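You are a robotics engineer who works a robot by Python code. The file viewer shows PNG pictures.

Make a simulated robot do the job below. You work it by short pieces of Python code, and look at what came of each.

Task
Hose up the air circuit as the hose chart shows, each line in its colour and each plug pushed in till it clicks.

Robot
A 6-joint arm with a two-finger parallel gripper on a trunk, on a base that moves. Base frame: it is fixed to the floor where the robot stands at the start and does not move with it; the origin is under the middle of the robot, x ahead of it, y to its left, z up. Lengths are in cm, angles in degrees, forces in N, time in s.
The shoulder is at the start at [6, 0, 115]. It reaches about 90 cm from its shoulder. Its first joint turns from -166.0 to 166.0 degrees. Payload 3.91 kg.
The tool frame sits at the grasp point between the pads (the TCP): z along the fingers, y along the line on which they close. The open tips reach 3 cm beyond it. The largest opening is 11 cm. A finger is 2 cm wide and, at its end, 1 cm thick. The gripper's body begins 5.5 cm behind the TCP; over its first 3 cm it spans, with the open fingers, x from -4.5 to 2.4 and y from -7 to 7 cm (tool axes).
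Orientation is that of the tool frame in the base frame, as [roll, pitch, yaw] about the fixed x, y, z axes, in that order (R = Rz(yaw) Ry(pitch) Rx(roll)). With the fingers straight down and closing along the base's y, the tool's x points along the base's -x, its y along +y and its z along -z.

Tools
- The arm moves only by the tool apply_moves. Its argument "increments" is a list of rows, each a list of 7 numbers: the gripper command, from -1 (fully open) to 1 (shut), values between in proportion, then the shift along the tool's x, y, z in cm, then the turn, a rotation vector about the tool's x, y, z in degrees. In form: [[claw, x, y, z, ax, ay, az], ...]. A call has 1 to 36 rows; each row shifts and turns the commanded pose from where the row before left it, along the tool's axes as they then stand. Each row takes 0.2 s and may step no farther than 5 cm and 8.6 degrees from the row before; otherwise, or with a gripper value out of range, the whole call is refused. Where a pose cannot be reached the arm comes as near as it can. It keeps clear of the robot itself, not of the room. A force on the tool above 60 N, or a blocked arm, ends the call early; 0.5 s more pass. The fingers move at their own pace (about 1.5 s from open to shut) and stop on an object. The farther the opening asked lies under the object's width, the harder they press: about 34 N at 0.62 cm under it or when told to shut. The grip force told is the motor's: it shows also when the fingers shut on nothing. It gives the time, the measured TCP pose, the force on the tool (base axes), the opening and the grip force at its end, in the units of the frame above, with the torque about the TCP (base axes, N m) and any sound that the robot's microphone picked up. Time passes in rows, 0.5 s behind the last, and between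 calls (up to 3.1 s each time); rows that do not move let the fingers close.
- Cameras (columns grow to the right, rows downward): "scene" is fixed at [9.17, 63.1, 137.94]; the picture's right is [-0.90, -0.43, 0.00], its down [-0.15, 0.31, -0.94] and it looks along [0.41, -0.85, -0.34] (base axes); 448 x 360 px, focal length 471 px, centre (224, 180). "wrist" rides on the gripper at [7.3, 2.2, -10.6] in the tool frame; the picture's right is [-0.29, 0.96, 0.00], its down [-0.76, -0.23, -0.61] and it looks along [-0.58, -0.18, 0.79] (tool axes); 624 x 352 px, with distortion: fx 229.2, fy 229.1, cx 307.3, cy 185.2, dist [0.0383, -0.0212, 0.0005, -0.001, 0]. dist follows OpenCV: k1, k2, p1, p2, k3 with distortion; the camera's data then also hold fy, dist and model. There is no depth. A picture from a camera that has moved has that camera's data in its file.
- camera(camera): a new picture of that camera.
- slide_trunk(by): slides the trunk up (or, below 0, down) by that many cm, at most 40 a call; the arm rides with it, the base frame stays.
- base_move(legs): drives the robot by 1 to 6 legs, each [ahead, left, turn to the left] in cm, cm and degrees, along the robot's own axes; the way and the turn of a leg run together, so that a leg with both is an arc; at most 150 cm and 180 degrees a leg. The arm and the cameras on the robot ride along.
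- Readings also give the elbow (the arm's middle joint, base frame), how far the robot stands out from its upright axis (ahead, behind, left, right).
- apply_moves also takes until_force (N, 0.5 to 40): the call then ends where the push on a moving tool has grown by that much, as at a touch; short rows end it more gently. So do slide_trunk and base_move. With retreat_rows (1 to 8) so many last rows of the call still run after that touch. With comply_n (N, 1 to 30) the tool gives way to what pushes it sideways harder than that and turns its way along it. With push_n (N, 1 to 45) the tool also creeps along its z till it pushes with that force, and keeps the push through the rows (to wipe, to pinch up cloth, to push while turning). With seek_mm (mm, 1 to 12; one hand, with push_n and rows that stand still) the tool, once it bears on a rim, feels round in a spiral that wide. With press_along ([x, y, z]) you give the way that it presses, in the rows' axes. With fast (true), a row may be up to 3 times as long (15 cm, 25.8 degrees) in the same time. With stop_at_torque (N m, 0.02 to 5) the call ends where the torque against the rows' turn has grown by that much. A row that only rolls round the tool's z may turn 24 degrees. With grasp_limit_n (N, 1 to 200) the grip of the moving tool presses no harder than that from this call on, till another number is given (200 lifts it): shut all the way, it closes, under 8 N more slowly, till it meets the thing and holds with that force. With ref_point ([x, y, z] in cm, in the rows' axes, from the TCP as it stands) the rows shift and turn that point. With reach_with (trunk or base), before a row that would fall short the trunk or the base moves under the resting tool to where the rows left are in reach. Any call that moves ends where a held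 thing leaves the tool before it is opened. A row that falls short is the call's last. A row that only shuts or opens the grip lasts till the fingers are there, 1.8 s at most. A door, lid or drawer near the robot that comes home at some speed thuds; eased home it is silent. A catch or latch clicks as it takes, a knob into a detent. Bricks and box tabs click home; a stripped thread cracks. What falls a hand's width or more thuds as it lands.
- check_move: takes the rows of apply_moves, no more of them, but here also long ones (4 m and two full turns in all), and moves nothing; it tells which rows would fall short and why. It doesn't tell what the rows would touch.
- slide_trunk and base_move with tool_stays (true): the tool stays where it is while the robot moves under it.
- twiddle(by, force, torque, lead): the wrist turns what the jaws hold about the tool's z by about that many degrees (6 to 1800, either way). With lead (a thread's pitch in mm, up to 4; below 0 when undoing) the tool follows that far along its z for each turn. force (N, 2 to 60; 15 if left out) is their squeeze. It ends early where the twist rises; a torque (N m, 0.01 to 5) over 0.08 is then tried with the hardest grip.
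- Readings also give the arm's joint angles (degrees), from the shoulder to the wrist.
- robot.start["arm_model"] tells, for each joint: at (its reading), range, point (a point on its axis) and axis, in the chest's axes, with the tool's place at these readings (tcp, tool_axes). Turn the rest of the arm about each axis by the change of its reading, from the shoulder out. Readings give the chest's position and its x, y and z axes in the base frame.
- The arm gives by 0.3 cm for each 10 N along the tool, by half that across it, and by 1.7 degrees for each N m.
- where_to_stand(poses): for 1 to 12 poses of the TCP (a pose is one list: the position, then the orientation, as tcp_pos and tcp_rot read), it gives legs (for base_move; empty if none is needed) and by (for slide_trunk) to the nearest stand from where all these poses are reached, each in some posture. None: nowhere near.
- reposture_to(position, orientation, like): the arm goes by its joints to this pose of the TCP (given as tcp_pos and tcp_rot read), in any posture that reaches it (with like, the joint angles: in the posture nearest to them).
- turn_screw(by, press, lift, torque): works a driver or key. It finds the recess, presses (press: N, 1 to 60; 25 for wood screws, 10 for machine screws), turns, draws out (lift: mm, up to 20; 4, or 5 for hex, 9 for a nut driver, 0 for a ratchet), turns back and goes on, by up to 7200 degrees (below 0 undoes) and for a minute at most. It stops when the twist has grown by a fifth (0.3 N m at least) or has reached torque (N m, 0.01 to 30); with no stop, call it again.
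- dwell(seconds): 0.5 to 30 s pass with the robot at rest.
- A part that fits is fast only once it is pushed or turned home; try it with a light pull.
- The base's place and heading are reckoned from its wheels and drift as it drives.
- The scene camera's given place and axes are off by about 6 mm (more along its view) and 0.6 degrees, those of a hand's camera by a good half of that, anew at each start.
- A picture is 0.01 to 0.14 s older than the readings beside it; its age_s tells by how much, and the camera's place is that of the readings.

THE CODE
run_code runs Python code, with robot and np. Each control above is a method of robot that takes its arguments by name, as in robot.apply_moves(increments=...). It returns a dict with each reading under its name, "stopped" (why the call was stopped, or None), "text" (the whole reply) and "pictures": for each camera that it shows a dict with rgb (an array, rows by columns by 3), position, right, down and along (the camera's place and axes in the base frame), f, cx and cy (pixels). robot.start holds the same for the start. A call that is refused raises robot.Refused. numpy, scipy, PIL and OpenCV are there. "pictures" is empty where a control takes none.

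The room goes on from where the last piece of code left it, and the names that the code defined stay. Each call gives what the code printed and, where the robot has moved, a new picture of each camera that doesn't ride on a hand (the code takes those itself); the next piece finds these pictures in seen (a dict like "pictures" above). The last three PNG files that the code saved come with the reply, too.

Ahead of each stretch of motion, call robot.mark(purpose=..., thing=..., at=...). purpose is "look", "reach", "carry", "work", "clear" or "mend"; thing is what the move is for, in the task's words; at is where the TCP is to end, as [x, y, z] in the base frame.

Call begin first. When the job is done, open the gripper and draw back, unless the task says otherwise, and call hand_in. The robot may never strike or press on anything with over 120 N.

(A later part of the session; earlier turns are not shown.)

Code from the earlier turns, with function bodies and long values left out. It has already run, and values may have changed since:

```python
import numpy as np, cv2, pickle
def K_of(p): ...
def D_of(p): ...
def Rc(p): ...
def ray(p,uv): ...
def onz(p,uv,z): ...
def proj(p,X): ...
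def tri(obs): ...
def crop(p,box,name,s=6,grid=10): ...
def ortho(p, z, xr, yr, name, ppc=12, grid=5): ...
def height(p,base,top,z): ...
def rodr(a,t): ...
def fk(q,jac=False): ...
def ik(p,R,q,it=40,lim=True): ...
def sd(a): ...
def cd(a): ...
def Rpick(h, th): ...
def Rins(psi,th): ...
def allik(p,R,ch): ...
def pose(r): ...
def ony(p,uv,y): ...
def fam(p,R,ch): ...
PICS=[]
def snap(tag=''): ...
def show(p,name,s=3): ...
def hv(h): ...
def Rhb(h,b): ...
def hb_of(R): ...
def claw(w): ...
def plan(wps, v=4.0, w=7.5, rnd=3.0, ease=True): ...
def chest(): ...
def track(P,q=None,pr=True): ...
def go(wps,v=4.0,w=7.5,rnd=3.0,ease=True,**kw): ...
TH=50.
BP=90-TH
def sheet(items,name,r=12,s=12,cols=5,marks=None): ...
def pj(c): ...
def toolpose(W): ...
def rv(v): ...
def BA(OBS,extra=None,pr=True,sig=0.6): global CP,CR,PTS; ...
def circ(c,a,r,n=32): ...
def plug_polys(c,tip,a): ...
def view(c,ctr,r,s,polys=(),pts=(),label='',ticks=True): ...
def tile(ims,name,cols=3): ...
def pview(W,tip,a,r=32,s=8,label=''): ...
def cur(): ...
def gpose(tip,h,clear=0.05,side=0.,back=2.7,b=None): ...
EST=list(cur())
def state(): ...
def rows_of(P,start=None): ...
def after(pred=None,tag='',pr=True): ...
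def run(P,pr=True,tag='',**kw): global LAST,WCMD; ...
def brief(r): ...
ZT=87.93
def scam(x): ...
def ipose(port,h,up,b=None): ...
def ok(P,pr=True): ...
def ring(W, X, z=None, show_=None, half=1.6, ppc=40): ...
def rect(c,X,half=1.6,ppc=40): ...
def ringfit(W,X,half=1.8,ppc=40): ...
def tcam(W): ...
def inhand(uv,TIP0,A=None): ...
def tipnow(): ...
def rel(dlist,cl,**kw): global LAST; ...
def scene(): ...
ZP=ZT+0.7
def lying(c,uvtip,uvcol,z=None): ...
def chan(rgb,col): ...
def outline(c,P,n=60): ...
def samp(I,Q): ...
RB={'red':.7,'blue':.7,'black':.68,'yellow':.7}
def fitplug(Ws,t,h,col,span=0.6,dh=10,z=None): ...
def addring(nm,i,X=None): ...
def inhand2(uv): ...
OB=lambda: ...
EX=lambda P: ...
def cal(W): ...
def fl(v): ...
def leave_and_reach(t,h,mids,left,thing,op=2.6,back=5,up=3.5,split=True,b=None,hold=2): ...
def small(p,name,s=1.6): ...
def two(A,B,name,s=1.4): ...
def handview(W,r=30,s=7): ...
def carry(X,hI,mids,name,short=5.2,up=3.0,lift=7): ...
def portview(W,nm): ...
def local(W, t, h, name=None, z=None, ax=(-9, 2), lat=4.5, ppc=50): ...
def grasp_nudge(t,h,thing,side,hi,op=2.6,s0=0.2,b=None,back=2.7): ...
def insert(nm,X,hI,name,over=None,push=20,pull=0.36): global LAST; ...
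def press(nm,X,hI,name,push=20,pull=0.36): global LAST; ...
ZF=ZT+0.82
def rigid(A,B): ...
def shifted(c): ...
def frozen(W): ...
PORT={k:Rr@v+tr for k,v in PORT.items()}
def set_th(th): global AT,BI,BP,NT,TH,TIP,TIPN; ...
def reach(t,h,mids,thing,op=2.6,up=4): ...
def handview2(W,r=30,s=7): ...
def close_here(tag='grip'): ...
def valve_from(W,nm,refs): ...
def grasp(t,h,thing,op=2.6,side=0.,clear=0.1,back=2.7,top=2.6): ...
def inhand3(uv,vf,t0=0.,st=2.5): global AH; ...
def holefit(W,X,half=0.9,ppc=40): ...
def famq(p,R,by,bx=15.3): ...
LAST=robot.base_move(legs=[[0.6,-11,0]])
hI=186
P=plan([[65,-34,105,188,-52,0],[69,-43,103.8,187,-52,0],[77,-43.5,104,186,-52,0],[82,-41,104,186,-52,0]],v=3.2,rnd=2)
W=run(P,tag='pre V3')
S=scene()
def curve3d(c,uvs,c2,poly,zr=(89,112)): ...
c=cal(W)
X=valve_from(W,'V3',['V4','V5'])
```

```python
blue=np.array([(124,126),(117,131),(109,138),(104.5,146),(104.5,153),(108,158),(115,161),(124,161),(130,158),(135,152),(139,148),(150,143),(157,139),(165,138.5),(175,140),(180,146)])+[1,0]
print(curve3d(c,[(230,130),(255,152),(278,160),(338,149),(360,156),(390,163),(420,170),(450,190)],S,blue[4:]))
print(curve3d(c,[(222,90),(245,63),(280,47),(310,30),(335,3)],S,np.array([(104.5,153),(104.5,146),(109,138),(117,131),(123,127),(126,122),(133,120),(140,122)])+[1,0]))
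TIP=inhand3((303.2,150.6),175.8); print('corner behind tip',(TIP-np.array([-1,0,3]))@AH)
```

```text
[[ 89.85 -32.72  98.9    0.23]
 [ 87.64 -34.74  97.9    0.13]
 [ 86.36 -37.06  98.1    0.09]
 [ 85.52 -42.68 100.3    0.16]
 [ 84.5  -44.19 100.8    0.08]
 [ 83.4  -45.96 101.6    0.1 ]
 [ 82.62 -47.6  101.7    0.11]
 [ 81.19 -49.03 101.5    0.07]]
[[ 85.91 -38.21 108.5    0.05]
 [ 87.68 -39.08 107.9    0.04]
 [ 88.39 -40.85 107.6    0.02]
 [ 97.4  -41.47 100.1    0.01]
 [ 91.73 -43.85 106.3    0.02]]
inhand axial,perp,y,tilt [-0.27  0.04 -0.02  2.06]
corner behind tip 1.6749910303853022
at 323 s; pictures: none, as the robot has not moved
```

```python
BI=-53.5
def at(x,y,z): return [*ipose([x,y,z],hI,0),hI,BI,0]
P=plan([at(83.8,-41,102.3),at(88.5,-42,102.3),at(92.4,-42.4,99),at(92.6,-42.4,96.6),at(92.6,-40.5,96.5),at(92.3,X[1],96.5)],v=1.8,rnd=0.5); ok(P)
robot.mark(purpose='carry',thing='black plug to VALVES 3',at=fl(P[-1][:3]))
k=len(P)-4
run(P[:k]); EST[:]=[P[k-1][:3].copy(),Rhb(*P[k-1][3:5])]
W=run(P[k:],until_force=6); print(tipnow()-X); S=scene()
tile([view(cal(W),(305,150),66,6),view(S,(118,150),33,12)],'a.png')
```

```text
rows 11 err 0.02 min [ -40.   46.   38.  -48.   34. -129.] max [ -35.   63.   59.  -40.   37. -117.] step [1. 2. 3. 2. 2. 3.] end [ -37.   63.   38.  -41.   37. -127.]
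clock: 324.9 | wrist_force: [0.5, 0.7, 0.8] | torque: [0.0, -0.01, 0.0] | gripper_width: 1.36 | gripper_force: 34.3 | joint angles: [-34.9, 57.2, 0.0, 43.6, -39.4, 35.3, -129.3] | stops so far: 1, the hardest at 79 N | hb [186.1 -53.6] | stopped: None
   pic 127 est [ 89.65 -42.59 103.72] tcp [ 89.69 -42.5  103.77] cam [ 89.78 -42.68 103.56] pred [ 89.57 -42.6  103.78]
clock: 327.7 | wrist_force: [-0.2, -0.8, 0.4] | torque: [0.06, 0.0, -0.03] | gripper_width: 1.36 | gripper_force: 33.9 | joint angles: [-37.3, 62.8, 0.0, 38.1, -41.6, 36.8, -126.1] | stops so far: 1, the hardest at 79 N | hb [185.9 -53.6] | stopped: None
   pic 128 est [ 90.06 -39.38 100.7 ] tcp [ 90.02 -39.34 100.59] cam [ 90.06 -39.36 100.66] pred [ 90.08 -39.41 100.77]
[0.03 0.03 0.44]
at 328 s; pictures: scene, a.png
```

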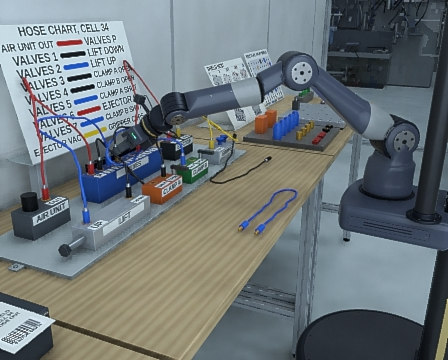

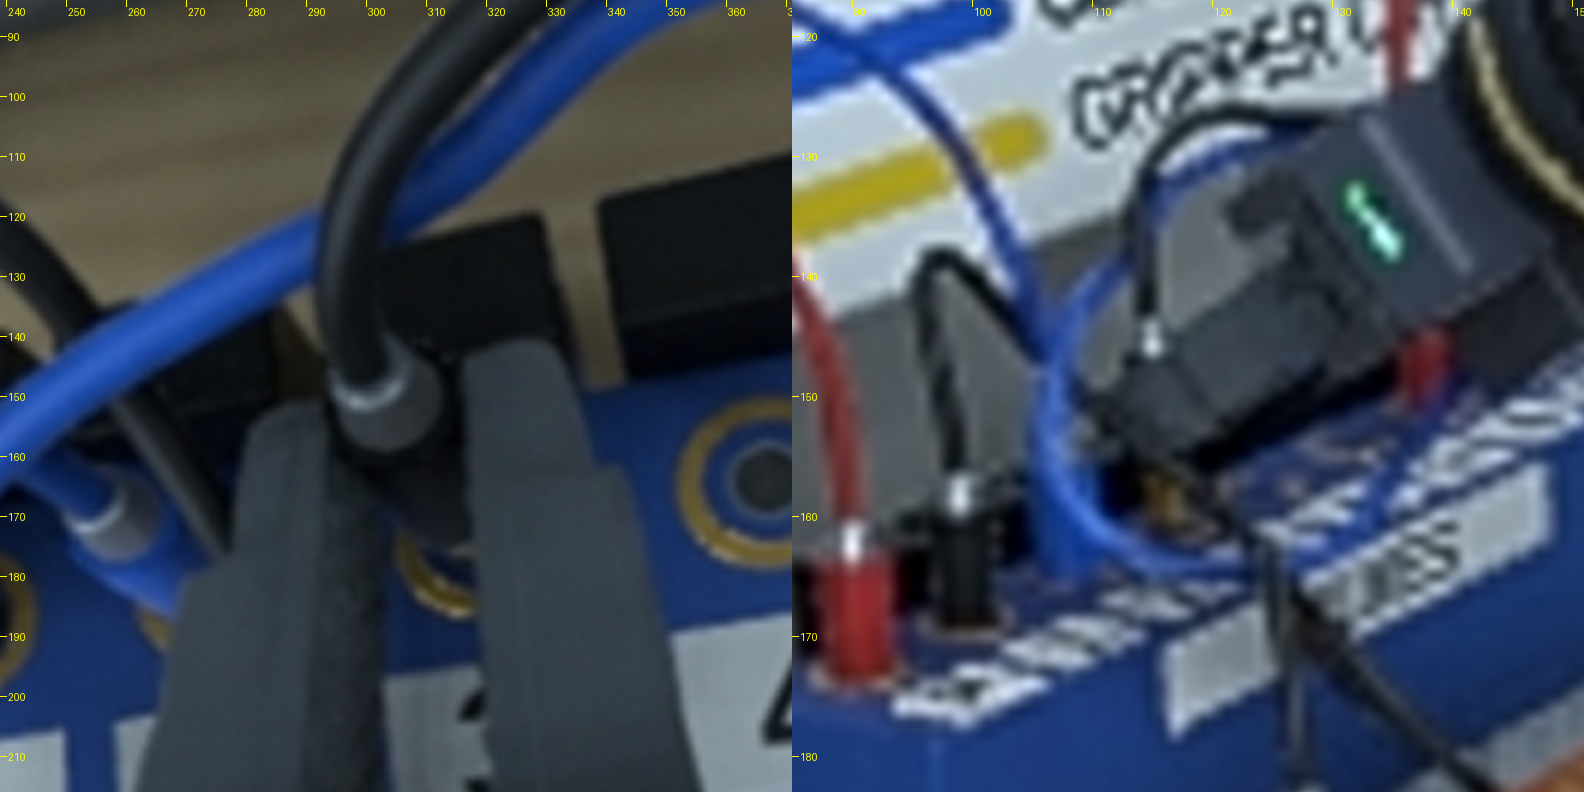

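```python
print(state(), X, hI, TH, BI, TIP)
W=robot.camera(camera='wrist')['pictures']['wrist']
from PIL import Image
Image.fromarray(W['rgb']).resize((1248,704),Image.LANCZOS).save('w.png')
```

```text
[ 90.06 -39.38 100.7  185.99 -53.55   0.  ] [ 92.25 -39.15  95.99] 186 52.0 -53.5 [-2.1  -0.03  4.33]
at 328 s; pictures: w.png
```

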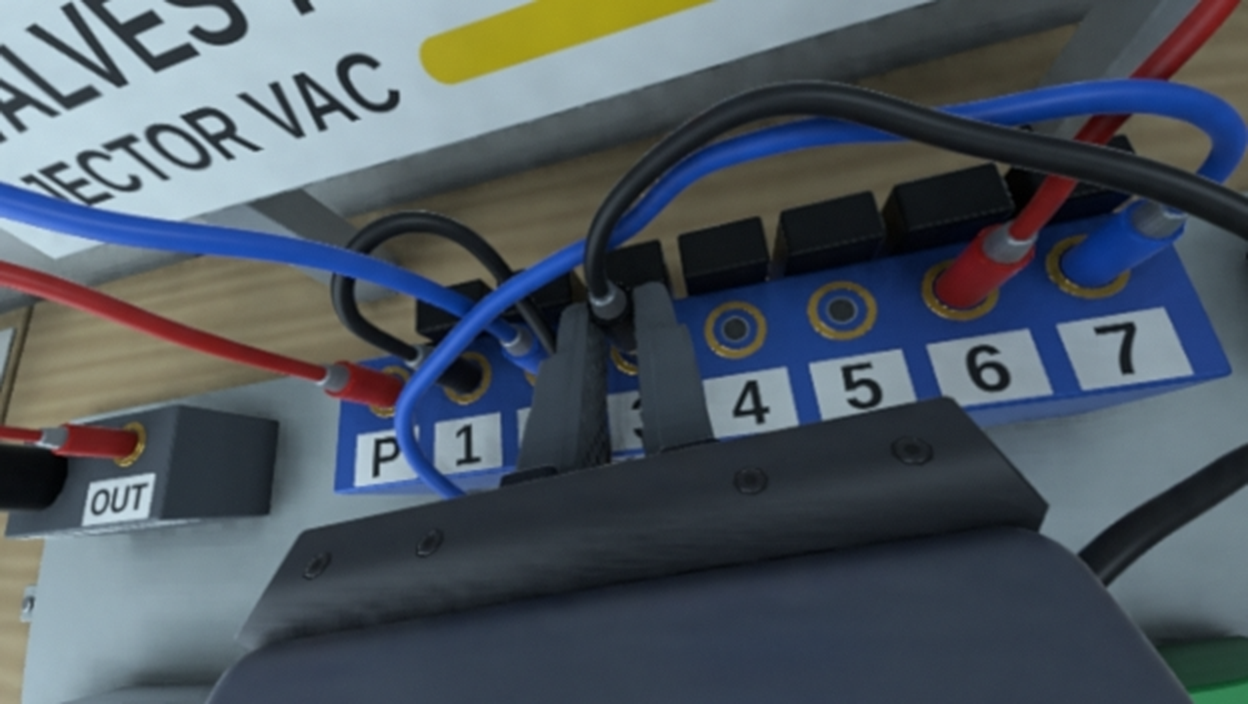

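```python
W=press('V3',X,hI,'black plug, VALVES 3')
Image.fromarray(W['rgb']).resize((1248,704),Image.LANCZOS).save('w.png')
print(LAST['text'])
```

```text
3.7 s ['wrist_force: [-3.1, -0.6, 2.0]', 'gripper_width: 1.36', 'the tool went since the first touch: [-0.1, 0.02, -1.02]', 'heard: snap', 'stopped in row 10: it sank and bears again, or is held from two sides; the commanded pose is now the measured one'] [185.1 -55.4] tip [-0.   -0.05 -1.24]
PULL [-2.84, -0.61, -4.07] tip [ 0.01  0.08 -1.26] []
clock: 332.5
tcp_pos: [89.88, -39.29, 98.97]
tcp_rot: [179.3, -55.1, 5.6]
wrist_force: [-2.7, -0.6, -4.9]
mean force: [-2.84, -0.61, -4.07]
torque: [-0.01, 0.13, -0.04]
gripper_width: 1.36
gripper_force: 33.7
joint angles: [-37.7, 63.9, 0.0, 39.9, -47.5, 35.0, -119.6]
elbow: [47.22, -59.88, 121.64]
joints allow a turn about the tool's z of: [290.0, -50.0]
trunk travel left (down, up): [-47.0, 12.0]
robot x, y, heading: [15.84, -77.96, -1.8]
stands out: [76.1, 29.6, 46.0, 29.6]
chest position: [15.89, -77.68, 102.94]
chest axes: [[0.9995, -0.0302, -0.0011], [0.0302, 0.9995, -0.0015], [0.0011, 0.0015, 1.0]]
stops so far: 1, the hardest at 79 N
at 333 s; pictures: scene, w.png
```

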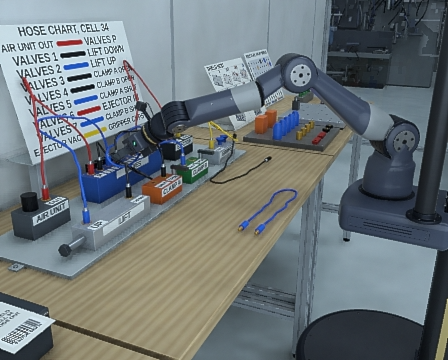

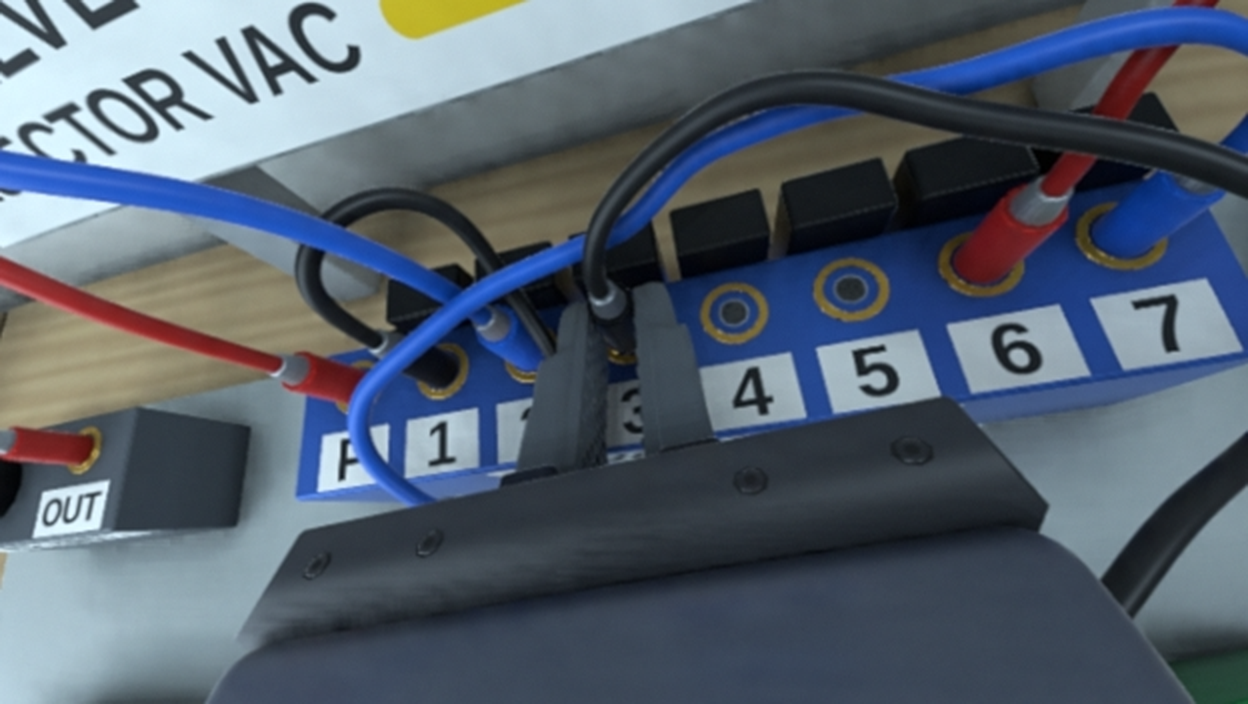

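```python
S=scene()
crop(S,(200,130,330,260),'a.png',7)
```

```text
at 333 s; pictures: a.png
```

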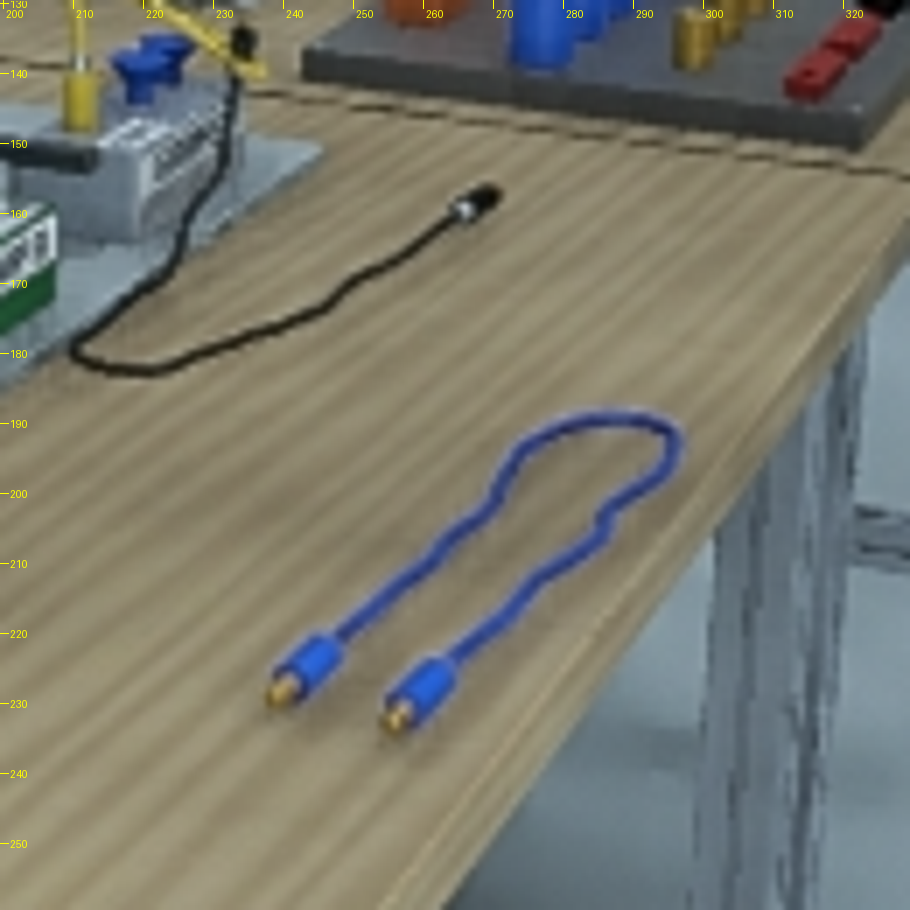

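```python
print(ZP, RB, ZF if 'ZF' in globals() else None)
for uvt,uvc in [((239.2,228.8),(247.5,220.8)),((255.6,232.3),(264,223.8))]:
    print(lying(S,np.array(uvt)+[1.5,.5],np.array(uvc)+[1.5,.5],z=ZT+0.7), lying(S,np.array(uvt),np.array(uvc),z=ZT+0.7))
# earlier wrist pictures that show them
t=np.array([49.4,-28.7,ZT+.7])
for i,Wp in enumerate(PICS):
    try:
        c_=cal(Wp); d=t-c_['position']; 
        if d@c_['along']<=0: continue
        uv=proj(c_,t[None])[0]
        if 20<uv[0]<604 and 10<uv[1]<340 and np.linalg.norm(d)<45 and i>60: print(i,np.round(uv),round(np.linalg.norm(d),1),Wp.get('tag'))
    except Exception as e: print(i,e); break
```

```text
88.63000000000001 {'red': 0.7, 'blue': 0.7, 'black': 0.68, 'yellow': 0.7} 88.75
(array([ 48.73, -27.94,  88.63]), np.float64(89.65692041145891), np.float64(4.937786853357574)) (array([ 49.16, -28.02,  88.63]), np.float64(89.84296041666038), np.float64(4.952511151203067))
(array([ 44.61, -27.93,  88.63]), np.float64(88.82770337586531), np.float64(5.1320930168939825)) (array([ 45.02, -28.02,  88.63]), np.float64(89.00892484957276), np.float64(5.14697703219354))
0 invalid index to scalar variable.
at 333 s; pictures: none, as the robot has not moved
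```

```python
t=np.array([49.2,-28.3,ZT+.7])
L=[]
for i,Wp in enumerate(PICS):
    c_=cal(Wp); d=t-c_['position']
    if d@c_['along']<=0.3*np.linalg.norm(d): continue
    uv=np.ravel(proj(c_,t))
    if 20<uv[0]<604 and 10<uv[1]<340 and np.linalg.norm(d)<45: print(i,np.round(uv),round(np.linalg.norm(d),1),Wp.get('tag')); L.append(i)
set_th(50)
for hh in (90,):
    G=gpose(t,hh); print(G, famq(G,Rhb(hh,BP),-77.7,15.9))
for nm,hh in (('ASHUT',175),('ASHUT',185),('V5',172),('V5',185)):
    print(nm,hh,famq(ipose(PORT[nm],hh,0),Rhb(hh,BI),-77.7,15.9))
```

```text
8 [582.  38.] 42.0 carry
21 [287. 124.] 44.8 
32 [513.  37.] 21.8 pre grasp
33 [564.  64.] 16.6 grip
37 [264.  58.] 44.9 
45 [433. 295.] 36.2 
55 [392. 293.] 44.6 before base
57 [469. 150.] 37.9 pre grasp
58 [484. 175.] 35.9 grip
64 [390. 163.] 38.7 pre grasp
65 [398. 186.] 36.6 grip
72 [417. 112.] 22.8 pre grasp
73 [435. 138.] 19.2 spread
74 [442. 129.] 17.9 grip
75 [449. 120.] 16.9 
76 [449. 120.] 16.9 grip
83 [398. 166.] 31.4 pre grasp
84 [407. 193.] 27.9 
85 [407. 192.] 27.9 grip
100 [117. 244.] 42.7 
101 [117. 244.] 42.8 grip
114 [223. 225.] 38.8 before base
Traceback (most recent call last):
  File "code100", line 10, in <module>
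    G=gpose(t,hh); print(G, famq(G,Rhb(hh,BP),-77.7,15.9))
                            ~~~~^^^^^^^^^^^^^^^^^^^^^^^^^
  File "code81", line 6, in famq
    cc=np.array([bx,by,c[2]]); return [np.round(q[ACT]).astype(int).tolist() for q in allik(Cr.T@(np.array(p)-cc)+cc,Cr.T@R,cc) if q[5]>0]
                       ~^^^
KeyError: 2
at 333 s; pictures: none, as the robot has not moved
```

```python
for i in (74,84,114):
    print(i,fitplug([PICS[i]],np.array([49.3,-28.5,0]),90,'blue'),fitplug([PICS[i]],np.array([45.2,-28.5,0]),90,'blue'))
tile([local(PICS[i],(49.3,-28.5),90,z=ZT+.7,ax=(-8,2),lat=6,ppc=35) for i in (74,84,114)],'a.png')
```

```text
74 (array([ 49.  , -27.91,  88.63]), np.float64(89.56631051285723), np.float64(0.5616733857252811)) (array([ 44.79, -27.82,  88.63]), np.float64(88.60997136678264), np.float64(0.527928876957183))
84 (array([ 47.86, -27.95,  88.63]), np.float64(113.54678223987699), np.float64(0.6550950398596778)) (array([ 44.3 , -27.91,  88.63]), np.float64(95.8673925246059), np.float64(0.5395531918562612))
114 (array([ 48.86, -27.8 ,  88.63]), np.float64(92.3991787639329), np.float64(0.7420713515577773)) (array([ 43.62, -27.68,  88.63]), np.float64(119.05986517448724), np.float64(0.12926401058330814))
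at 333 s; pictures: a.png
```

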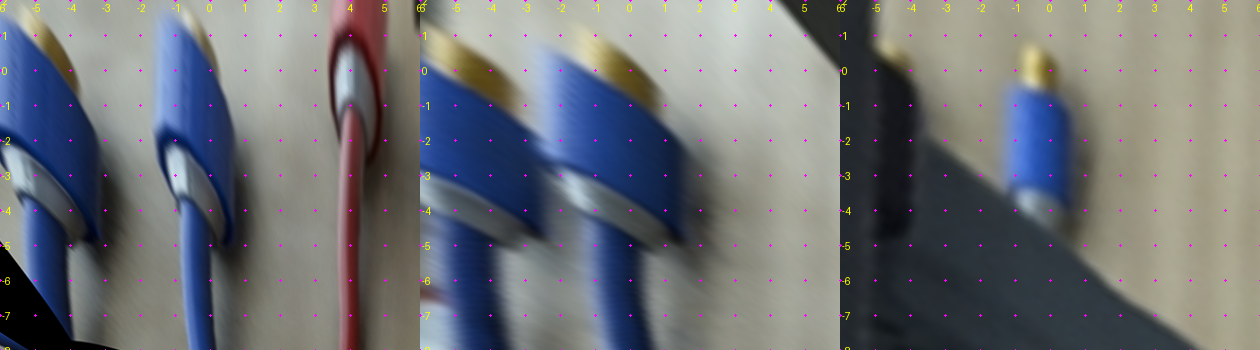

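```python
c,Cr=chest()
set_th(50)
t=np.array([48.95,-27.9,ZT+.7]); h=90
print(famq(gpose(t,h),Rhb(h,BP),-77.7,15.9))
for nm,hh in (('ASHUT',175),('ASHUT',185),('V5',172),('V5',185)):
    print(nm,hh,famq(ipose(PORT[nm],hh,0),Rhb(hh,BI),-77.7,15.9))
Wa,Wb=leave_and_reach(t,h,[[77,-39.5,107,168,-40],[59,-37,105,118,12]],'black plug, VALVES 3','blue plug, CLAMP A SHUT')
two(Wa,Wb,'a.png')
print(fitplug([Wb],t,h,'blue'))
local(Wb,t,h,'b.png',z=ZT+.7)
```

```text
[[-52, 40, 96, 67, 27, -97]]
ASHUT 175 [[-52, 55, 56, -55, 50, -95]]
ASHUT 185 [[-50, 51, 63, -56, 39, -100]]
V5 172 [[-34, 60, 41, -44, 46, -117]]
V5 185 [[-31, 56, 49, -36, 33, -133]]
rows 23 err 0.02 min [ -50.   34.   38.  -49.   29. -120.] max [-38.  64.  98.  60.  90. -73.] step [ 2.  5.  7. 12. 10.  7.] end [-50.  34.  98.  60.  29. -90.]
clock: 338.2 | wrist_force: [-0.5, -0.3, 1.0] | torque: [0.0, -0.03, 0.0] | gripper_width: 2.54 | gripper_force: 0.1 | joint angles: [-50.2, 33.6, 0.0, 97.7, 59.1, 29.6, -89.9] | stops so far: 1, the hardest at 79 N | hb [90.1 40. ] | stopped: None
   pic 132 est [ 49.05 -34.05  94.81] tcp [ 49.04 -34.1   94.92] cam [ 49.06 -34.    94.71] pred [ 48.95 -34.03  94.42]
(array([ 48.96, -27.66,  88.63]), np.float64(91.06250696327187), np.float64(0.6709007883406478))
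at 338 s; pictures: scene, a.png, b.png
```

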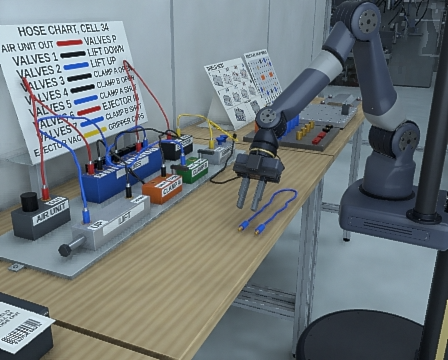

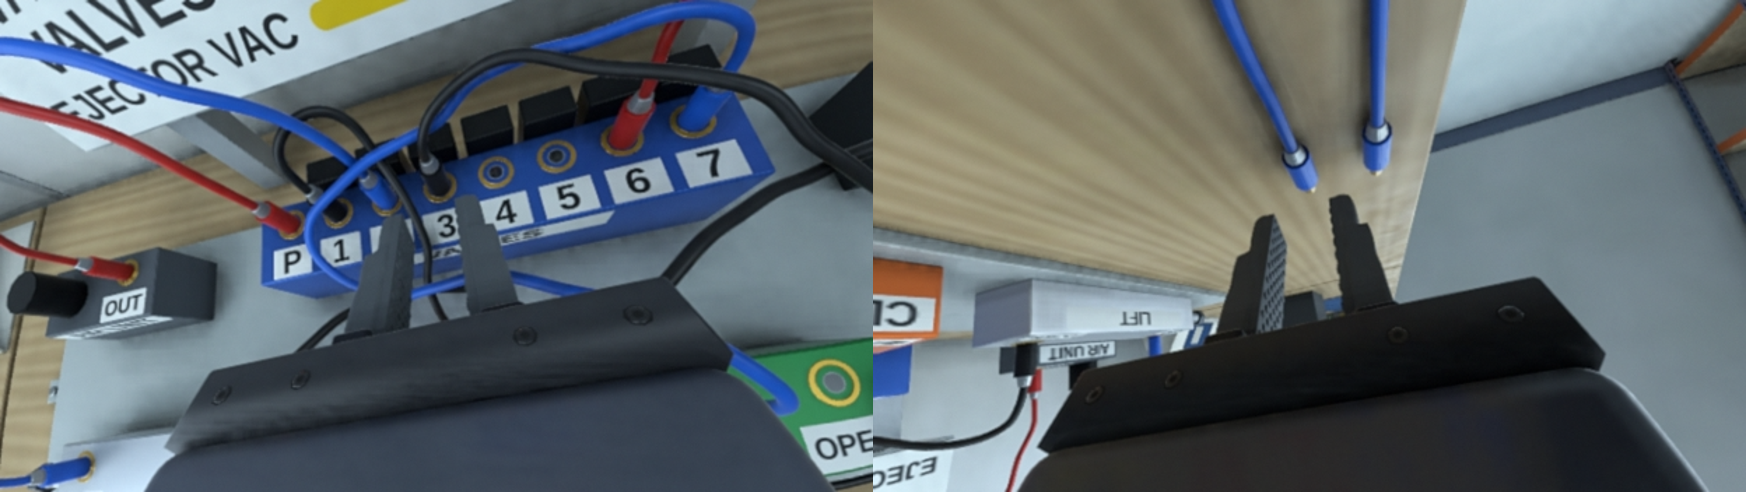

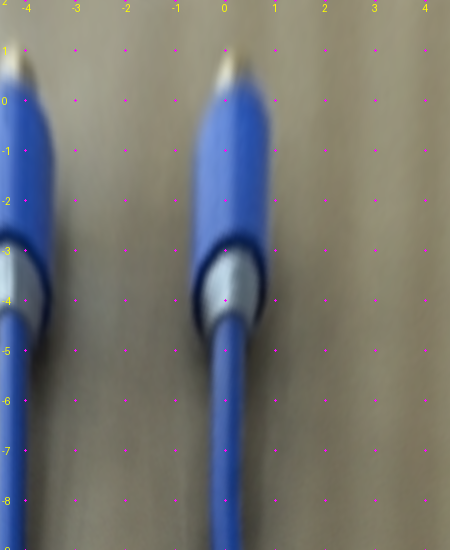

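```python
t2,h2,s2=fitplug([Wb],t,h,'blue',z=ZF); print(t2,h2,s2)
t=np.array([48.98,0.5*(t2[1]-27.85),ZT+.7]); h=90
W=grasp(t,h,'blue plug, CLAMP A SHUT')
handview(W).save('a.png')
```

```text
[ 48.94 -27.86  88.75] 90.92067894329998 0.6795812214686481
F [-1.2, -0.1, 0.2] stopped in row 6: the force on the tool changed by as much as was asked; the commanded pose now lies on the row's line, as far along as the tool got
clock: 341.9 | wrist_force: [-0.7, -0.3, 0.5] | torque: [-0.02, 0.0, 0.01] | gripper_width: 1.33 | gripper_force: 34.4 | joint angles: [-51.7, 39.7, 0.0, 96.2, 66.4, 27.0, -96.8] | stops so far: 1, the hardest at 79 N | hb [90.2 40. ] | stopped: None
   pic 134 est [ 48.9  -32.42  91.  ] tcp [ 48.83 -32.34  91.02] cam [ 49.01 -32.46  90.97] pred [ 48.88 -32.44  91.01]
lowest corner z 88.06149761357075
at 342 s; pictures: scene, a.png
```

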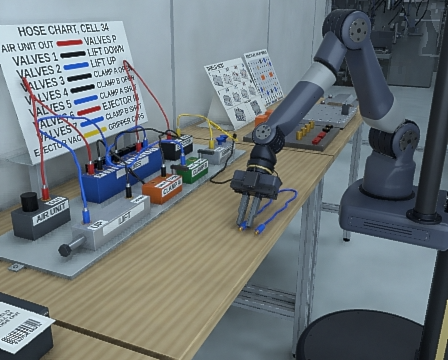

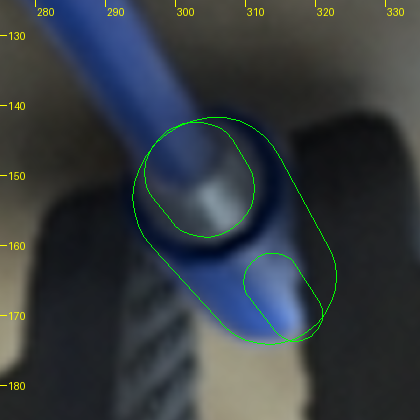

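```python
print({k:np.round(v,2).tolist() for k,v in PORT.items()})
hI=178
W=carry(PORT['ASHUT'],hI,[[57,-34.5,103,125,5]],'blue plug, CLAMP A SHUT')
Xh,sc=holefit(W,PORT['ASHUT']); print(Xh,sc)
X0,im=portview(W,'ASHUT')
small(W,'a.png',2)
tile([im,view(cal(W),proj(cal(W),Xh),24,8,pts=[proj(cal(W),Xh)]),handview(W)],'b.png')
```

```text
{'AIR': [91.54, -11.07, 94.77], 'P': [91.94, -27.87, 95.99], 'V1': [92.05, -31.67, 95.99], 'DOWN': [76.7, -23.55, 93.55], 'UP': [76.22, -7.6, 93.55], 'V2': [92.16, -35.5, 95.99], 'V3': [92.27, -39.33, 95.99], 'V4': [92.38, -43.15, 95.99], 'V5': [92.48, -46.98, 95.99], 'V6': [92.62, -50.81, 95.99], 'V7': [92.71, -54.62, 96.0], 'ASHUT': [77.16, -34.78, 93.55], 'AOPEN': [77.37, -40.46, 93.55], 'BSHUT': [77.72, -51.91, 93.55], 'BOPEN': [77.78, -57.47, 93.55], 'CUPS': [78.17, -71.7, 93.55], 'IN': [93.11, -69.01, 94.85], 'VAC': [93.6, -75.5, 94.85]}
rows 19 err 0.01 min [-56.  33.  48. -56.  27. -98.] max [-50.  50.  96.  66.  84. -69.] step [ 1.  4.  6. 15. 10. 13.] end [-56.  47.  65. -56.  50. -93.]
clock: 346.1 | wrist_force: [-0.7, 0.5, 0.4] | torque: [0.03, 0.02, -0.02] | gripper_width: 1.33 | gripper_force: 34.3 | joint angles: [-55.4, 47.0, 0.0, 65.5, -55.9, 50.1, -93.0] | stops so far: 1, the hardest at 79 N | hb [177.7 -50. ] | stopped: None
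   pic 135 est [ 69.8  -34.57 101.16] tcp [ 69.83 -34.62 101.13] cam [ 69.93 -34.58 101.05] pred [ 69.73 -34.53 101.22]
[ 77.2  -34.57  93.55] 83.4128098074673
ASHUT ring [ 77.15 -34.77  93.55] vs [ 77.16 -34.78  93.55] r0 0.950 score 13.5
at 346 s; pictures: scene, a.png, b.png
```

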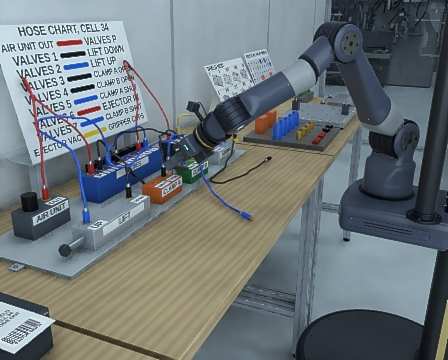

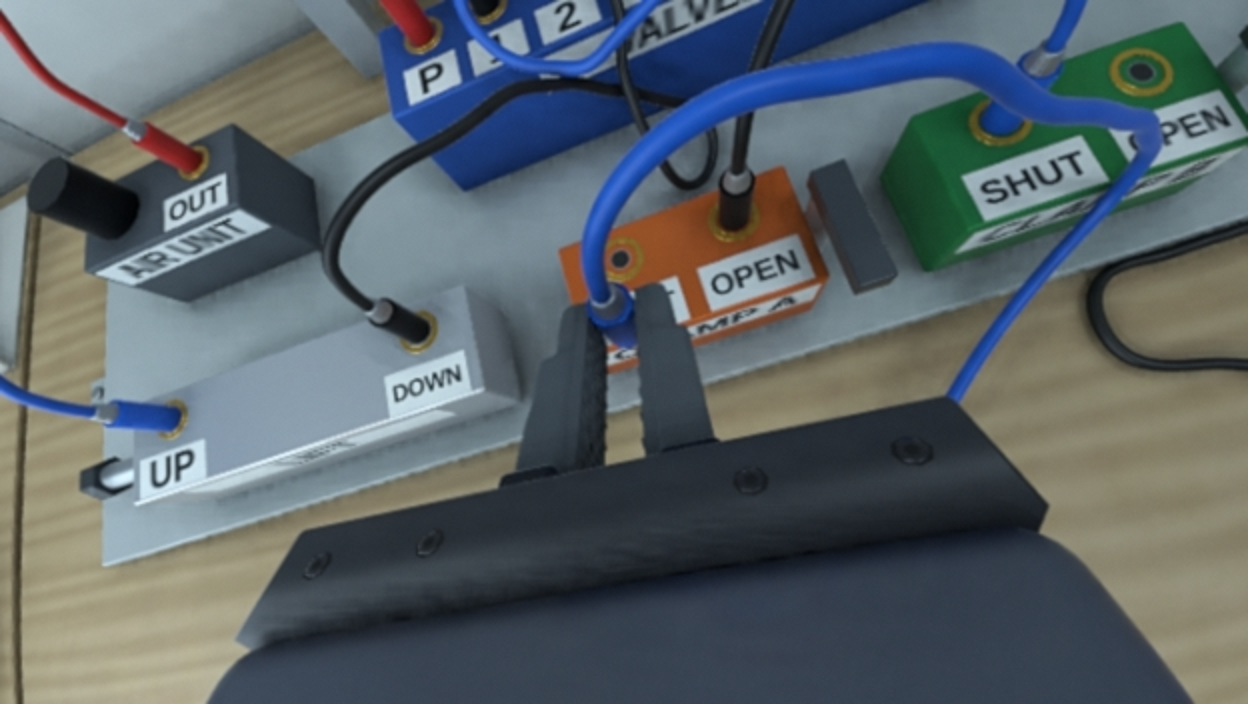

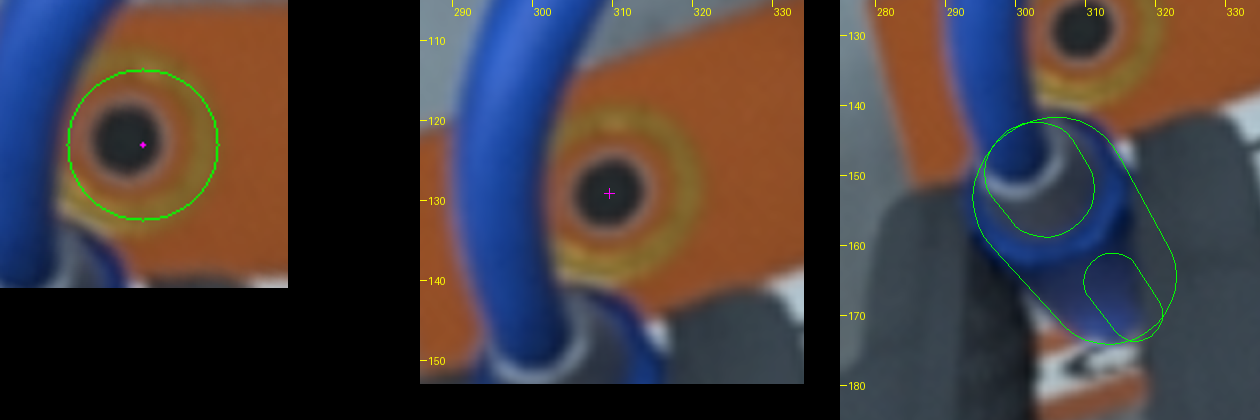

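```python
T0=TIP.copy(); TIP=inhand3(np.array([304.2,151.5]),174.5); print(T0,TIP)
X=Xh+[-0.05,0,0]
W=insert('ASHUT',X,hI,'blue plug, CLAMP A SHUT')
small(W,'a.png',2)
S=scene(); crop(S,(130,110,290,250),'b.png',6)
```

```text
inhand axial,perp,y,tilt [-0.13 -0.   -0.    0.92]
[-2.14 -0.01  4.72] [-2.08 -0.01  4.6 ]
over [ 0.18 -0.4   0.54] F [0.1, -0.5, -0.3]
6.9 s ['wrist_force: [-1.9, -0.4, 2.7]', 'gripper_width: 1.33', 'the tool went since the first touch: [-0.34, 0.32, -1.49]', 'heard: snap', 'stopped in row 10: it sank and bears again, or is held from two sides; the commanded pose is now the measured one'] [177.3 -53.6] tip [-0.   -0.19 -1.58]
PULL [-1.99, -1.6, -5.89] tip [ 0.02 -0.15 -1.57] []
at 355 s; pictures: scene, a.png, b.png
```

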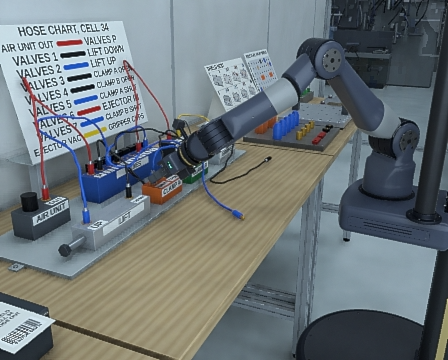

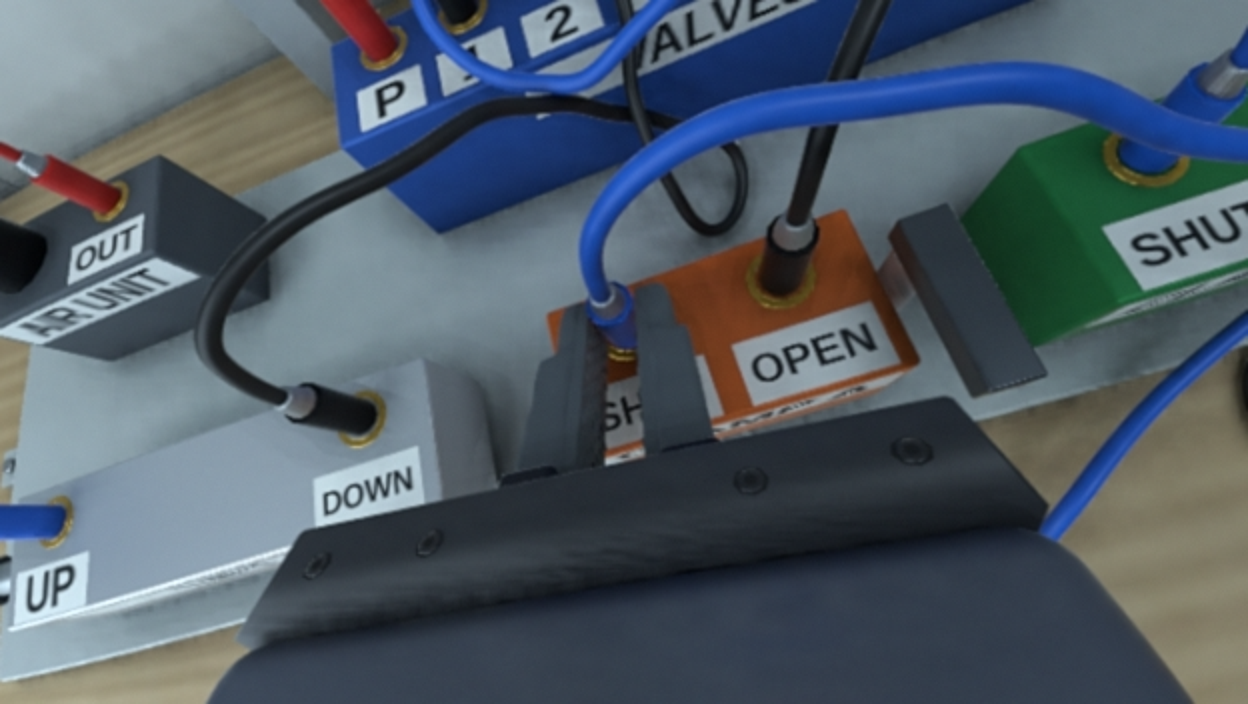

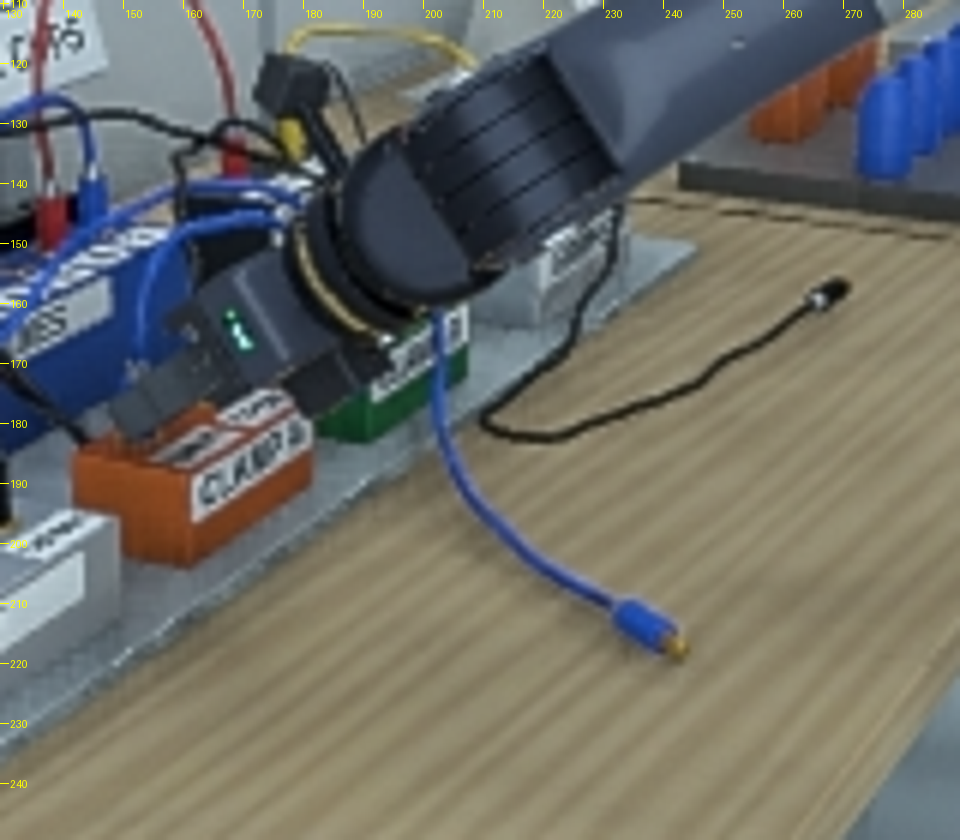

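```python
tt,hh,ll=lying(S,np.array([242.8,217.8])+[.7,.3],np.array([231.2,210.2])+[.7,.3],z=ZT+.7); print(tt,hh,ll)
print(fitplug([S],tt,hh,'blue',span=.8))
for th in (50,55):
    set_th(th); print(th,famq(gpose(tt,hh),Rhb(hh,BP),-77.7,15.9))
set_th(50)
print(state())
```

```text
[ 50.64 -33.99  88.63] 146.73011461941576 5.391060476053481
(array([ 51.41, -33.71,  88.63]), np.float64(133.5702868174148), np.float64(0.9172962033926719))
50 [[-50, 2, 86, 40, 97, -96]]
55 [[-57, 2, 87, 35, 92, -90]]
[ 74.74 -34.58  96.4  177.29 -53.26   0.  ]
at 355 s; pictures: none, as the robot has not moved
```

```python
set_th(53)
t=np.array([50.9,-33.9,ZT+.7]); h=143
Wa,Wb=leave_and_reach(t,h,[[63,-34.5,105,166,-30],[56,-36,103,148,18]],'blue plug, CLAMP A SHUT','blue plug, VALVES 5')
two(Wa,Wb,'a.png')
print(fitplug([Wb],t,h,'blue',z=ZF,span=.9))
local(Wb,t,h,'b.png',z=ZT+.7)
```

```text
rows 17 err 0.01 min [-101.    2.   60.  -98.   46.  -89.] max [-52.  55. 127.  37. 100.  -4.] step [27. 12. 65. 35.  9. 85.] end [-54.   2.  81.  37.  97. -87.]
clock: 359.6 | wrist_force: [0.4, -0.6, 0.1] | torque: [0.02, -0.04, -0.03] | gripper_width: 2.57 | gripper_force: 0.1 | joint angles: [-38.8, 49.5, 0.0, 66.8, 36.1, 77.8, -118.8] | stops so far: 1, the hardest at 79 N | hb [143.5  36.7] | stopped: None
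   pic 140 est [ 55.62 -37.6   94.63] tcp [ 55.51 -37.7   94.8 ] cam [ 55.58 -37.67  94.78] pred [ 55.7  -37.51  94.48]
(array([ 50.69, -34.58,  88.75]), np.float64(146.954960628489), np.float64(0.6130128364970016))
at 360 s; pictures: scene, a.png, b.png
```

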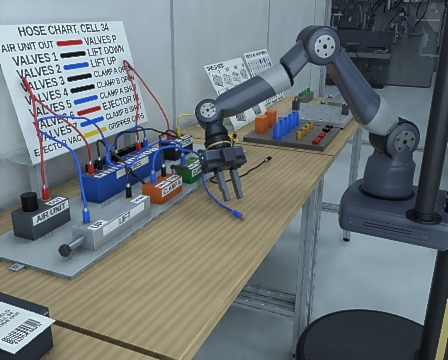

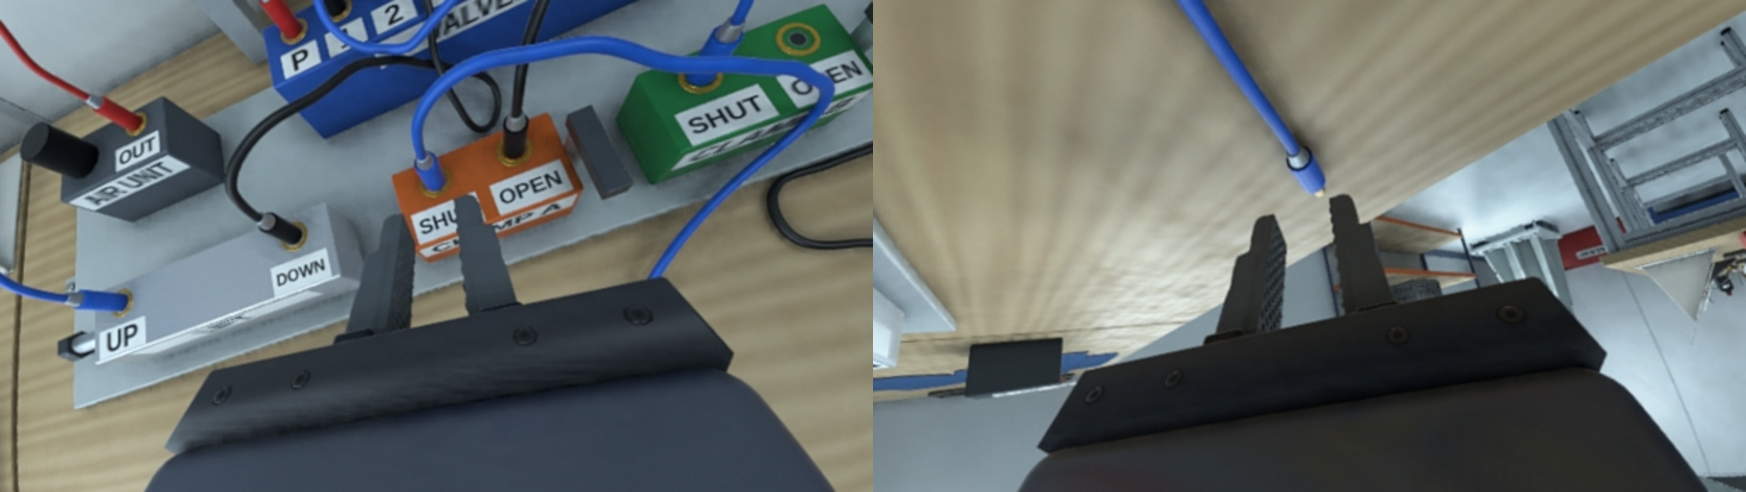

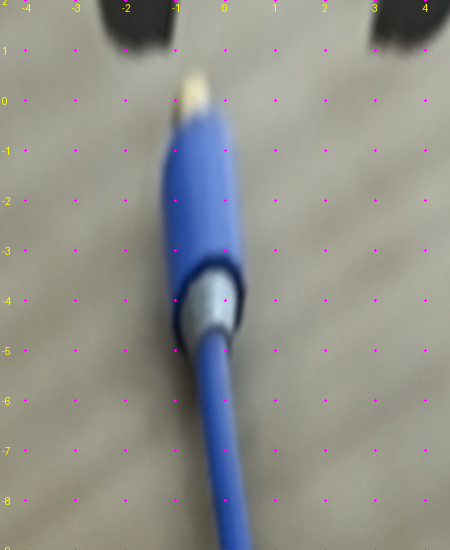

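```python
print(robot.start['arm_model'].keys() if isinstance(robot.start['arm_model'],dict) else type(robot.start['arm_model']))
print(robot.start['arm_model'])
import types
used=set()
for k,v in list(globals().items()):
    if isinstance(v,types.FunctionType) and v.__code__.co_filename.startswith('code'):
        def names(co):
            s=set(co.co_names)
            for x in co.co_consts:
                if isinstance(x,types.CodeType): s|=names(x)
            return s
        used|={n for n in names(v.__code__) if n in globals() and not callable(globals()[n]) and not isinstance(globals()[n],types.ModuleType)}
print(sorted(used))
```

```text
dict_keys(['at', 'range', 'point', 'axis', 'slides', 'tcp', 'tool_axes'])
{'at': [-44.48, -1.06, 0.0, 78.9, -0.01, 102.15, 44.44], 'range': [[-164.0, 164.0], [-84.0, 118.0], [0.0, 0.0], [2.0, 152.0], [-164.0, 164.0], [-115.0, 115.0], [-172.0, 172.0]], 'point': [[6.0, -0.07, -16.55], [6.0, -0.08, 0.02], [5.86, -0.23, 10.93], [3.38, -2.68, 36.35], [11.33, 5.13, 35.69], [27.26, 20.77, 40.52], [27.27, 20.78, 33.52]], 'axis': [[0.0, 0.0007, -1.0], [-0.7007, 0.7135, 0.0005], [0.0, 0.0, 0.0], [-0.7007, 0.7135, 0.0005], [0.6975, 0.6848, 0.2112], [-0.7006, 0.7135, 0.0003], [0.0004, 0.0008, -1.0]], 'slides': [False, False, False, False, False, False, False], 'tcp': [27.27, 20.79, 20.02], 'tool_axes': [[-1.0, -0.0006, -0.0004], [-0.0006, 1.0, 0.0008], [0.0004, 0.0008, -1.0]]}
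['ACT', 'AH', 'AT', 'AX', 'BI', 'BP', 'CP', 'CP0', 'CR', 'CR0', 'Cr', 'DONE', 'DW', 'EST', 'FO', 'KW', 'LAST', 'LOG', 'NT', 'OBS', 'PICS', 'PL', 'PORT', 'PT', 'PTS', 'Q0', 'RB', 'RNG', 'RT0', 'Rr', 'S0', 'SC', 'T0', 'TH', 'TIP', 'TIPN', 'WC', 'WCMD', 'ZP', 'ZT', 'Zv', 'c', 'hI', 'robot', 'tr']
at 360 s; pictures: none, as the robot has not moved
```

```python
T0=np.array(robot.start['arm_model']['tcp'],float)
cc_,Cr_=chest(); p_,R_,_=fk(np.array(LAST['joint angles'])); print(cc_+Cr_@p_,LAST['tcp_pos'])
S=scene(); print(lying(S,np.array([242.8,217.8])+[.7,.3],np.array([231.2,210.2])+[.7,.3],z=ZT+.7))
t,h,s_=fitplug([Wb],np.array([50.69,-34.58,0]),147,'blue',z=ZF,span=.3,dh=3); print(t,h,s_)
tile([view(S,(236,213),16,12,plug_polys(S,t,hv(h))),pview(Wb,t,hv(h),r=24)],'a.png')
```

```text
[ 55.62 -37.72  94.82] [55.51, -37.7, 94.8]
(array([ 50.64, -33.99,  88.63]), np.float64(146.73011461941576), np.float64(5.391060476053481))
[ 50.69 -34.58  88.75] 146.94589262398415 0.6130297776694716
at 360 s; pictures: a.png
```

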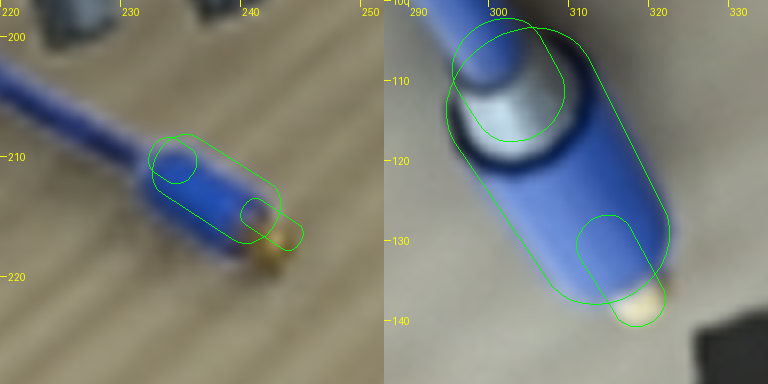

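```python
W=grasp(t,h,'blue plug, VALVES 5')
handview(W).save('a.png'); S=scene(); crop(S,(90,100,290,240),'b.png',5); small(W,'c.png',1.5)
```

```text
F [0.5, -0.9, 0.0] None
clock: 362.6 | wrist_force: [-0.3, 0.4, 0.1] | torque: [0.0, 0.0, 0.02] | gripper_width: 1.32 | gripper_force: 34.0 | joint angles: [-40.2, 53.6, 0.0, 66.7, 35.9, 76.2, -122.6] | stops so far: 1, the hardest at 79 N | hb [147.   36.9] | stopped: None
   pic 142 est [ 54.55 -37.02  91.05] tcp [ 54.48 -37.05  91.05] cam [ 54.66 -36.96  91.07] pred [ 54.53 -37.04  91.04]
lowest corner z 88.05196490476989
at 363 s; pictures: scene, a.png, b.png, c.png
```

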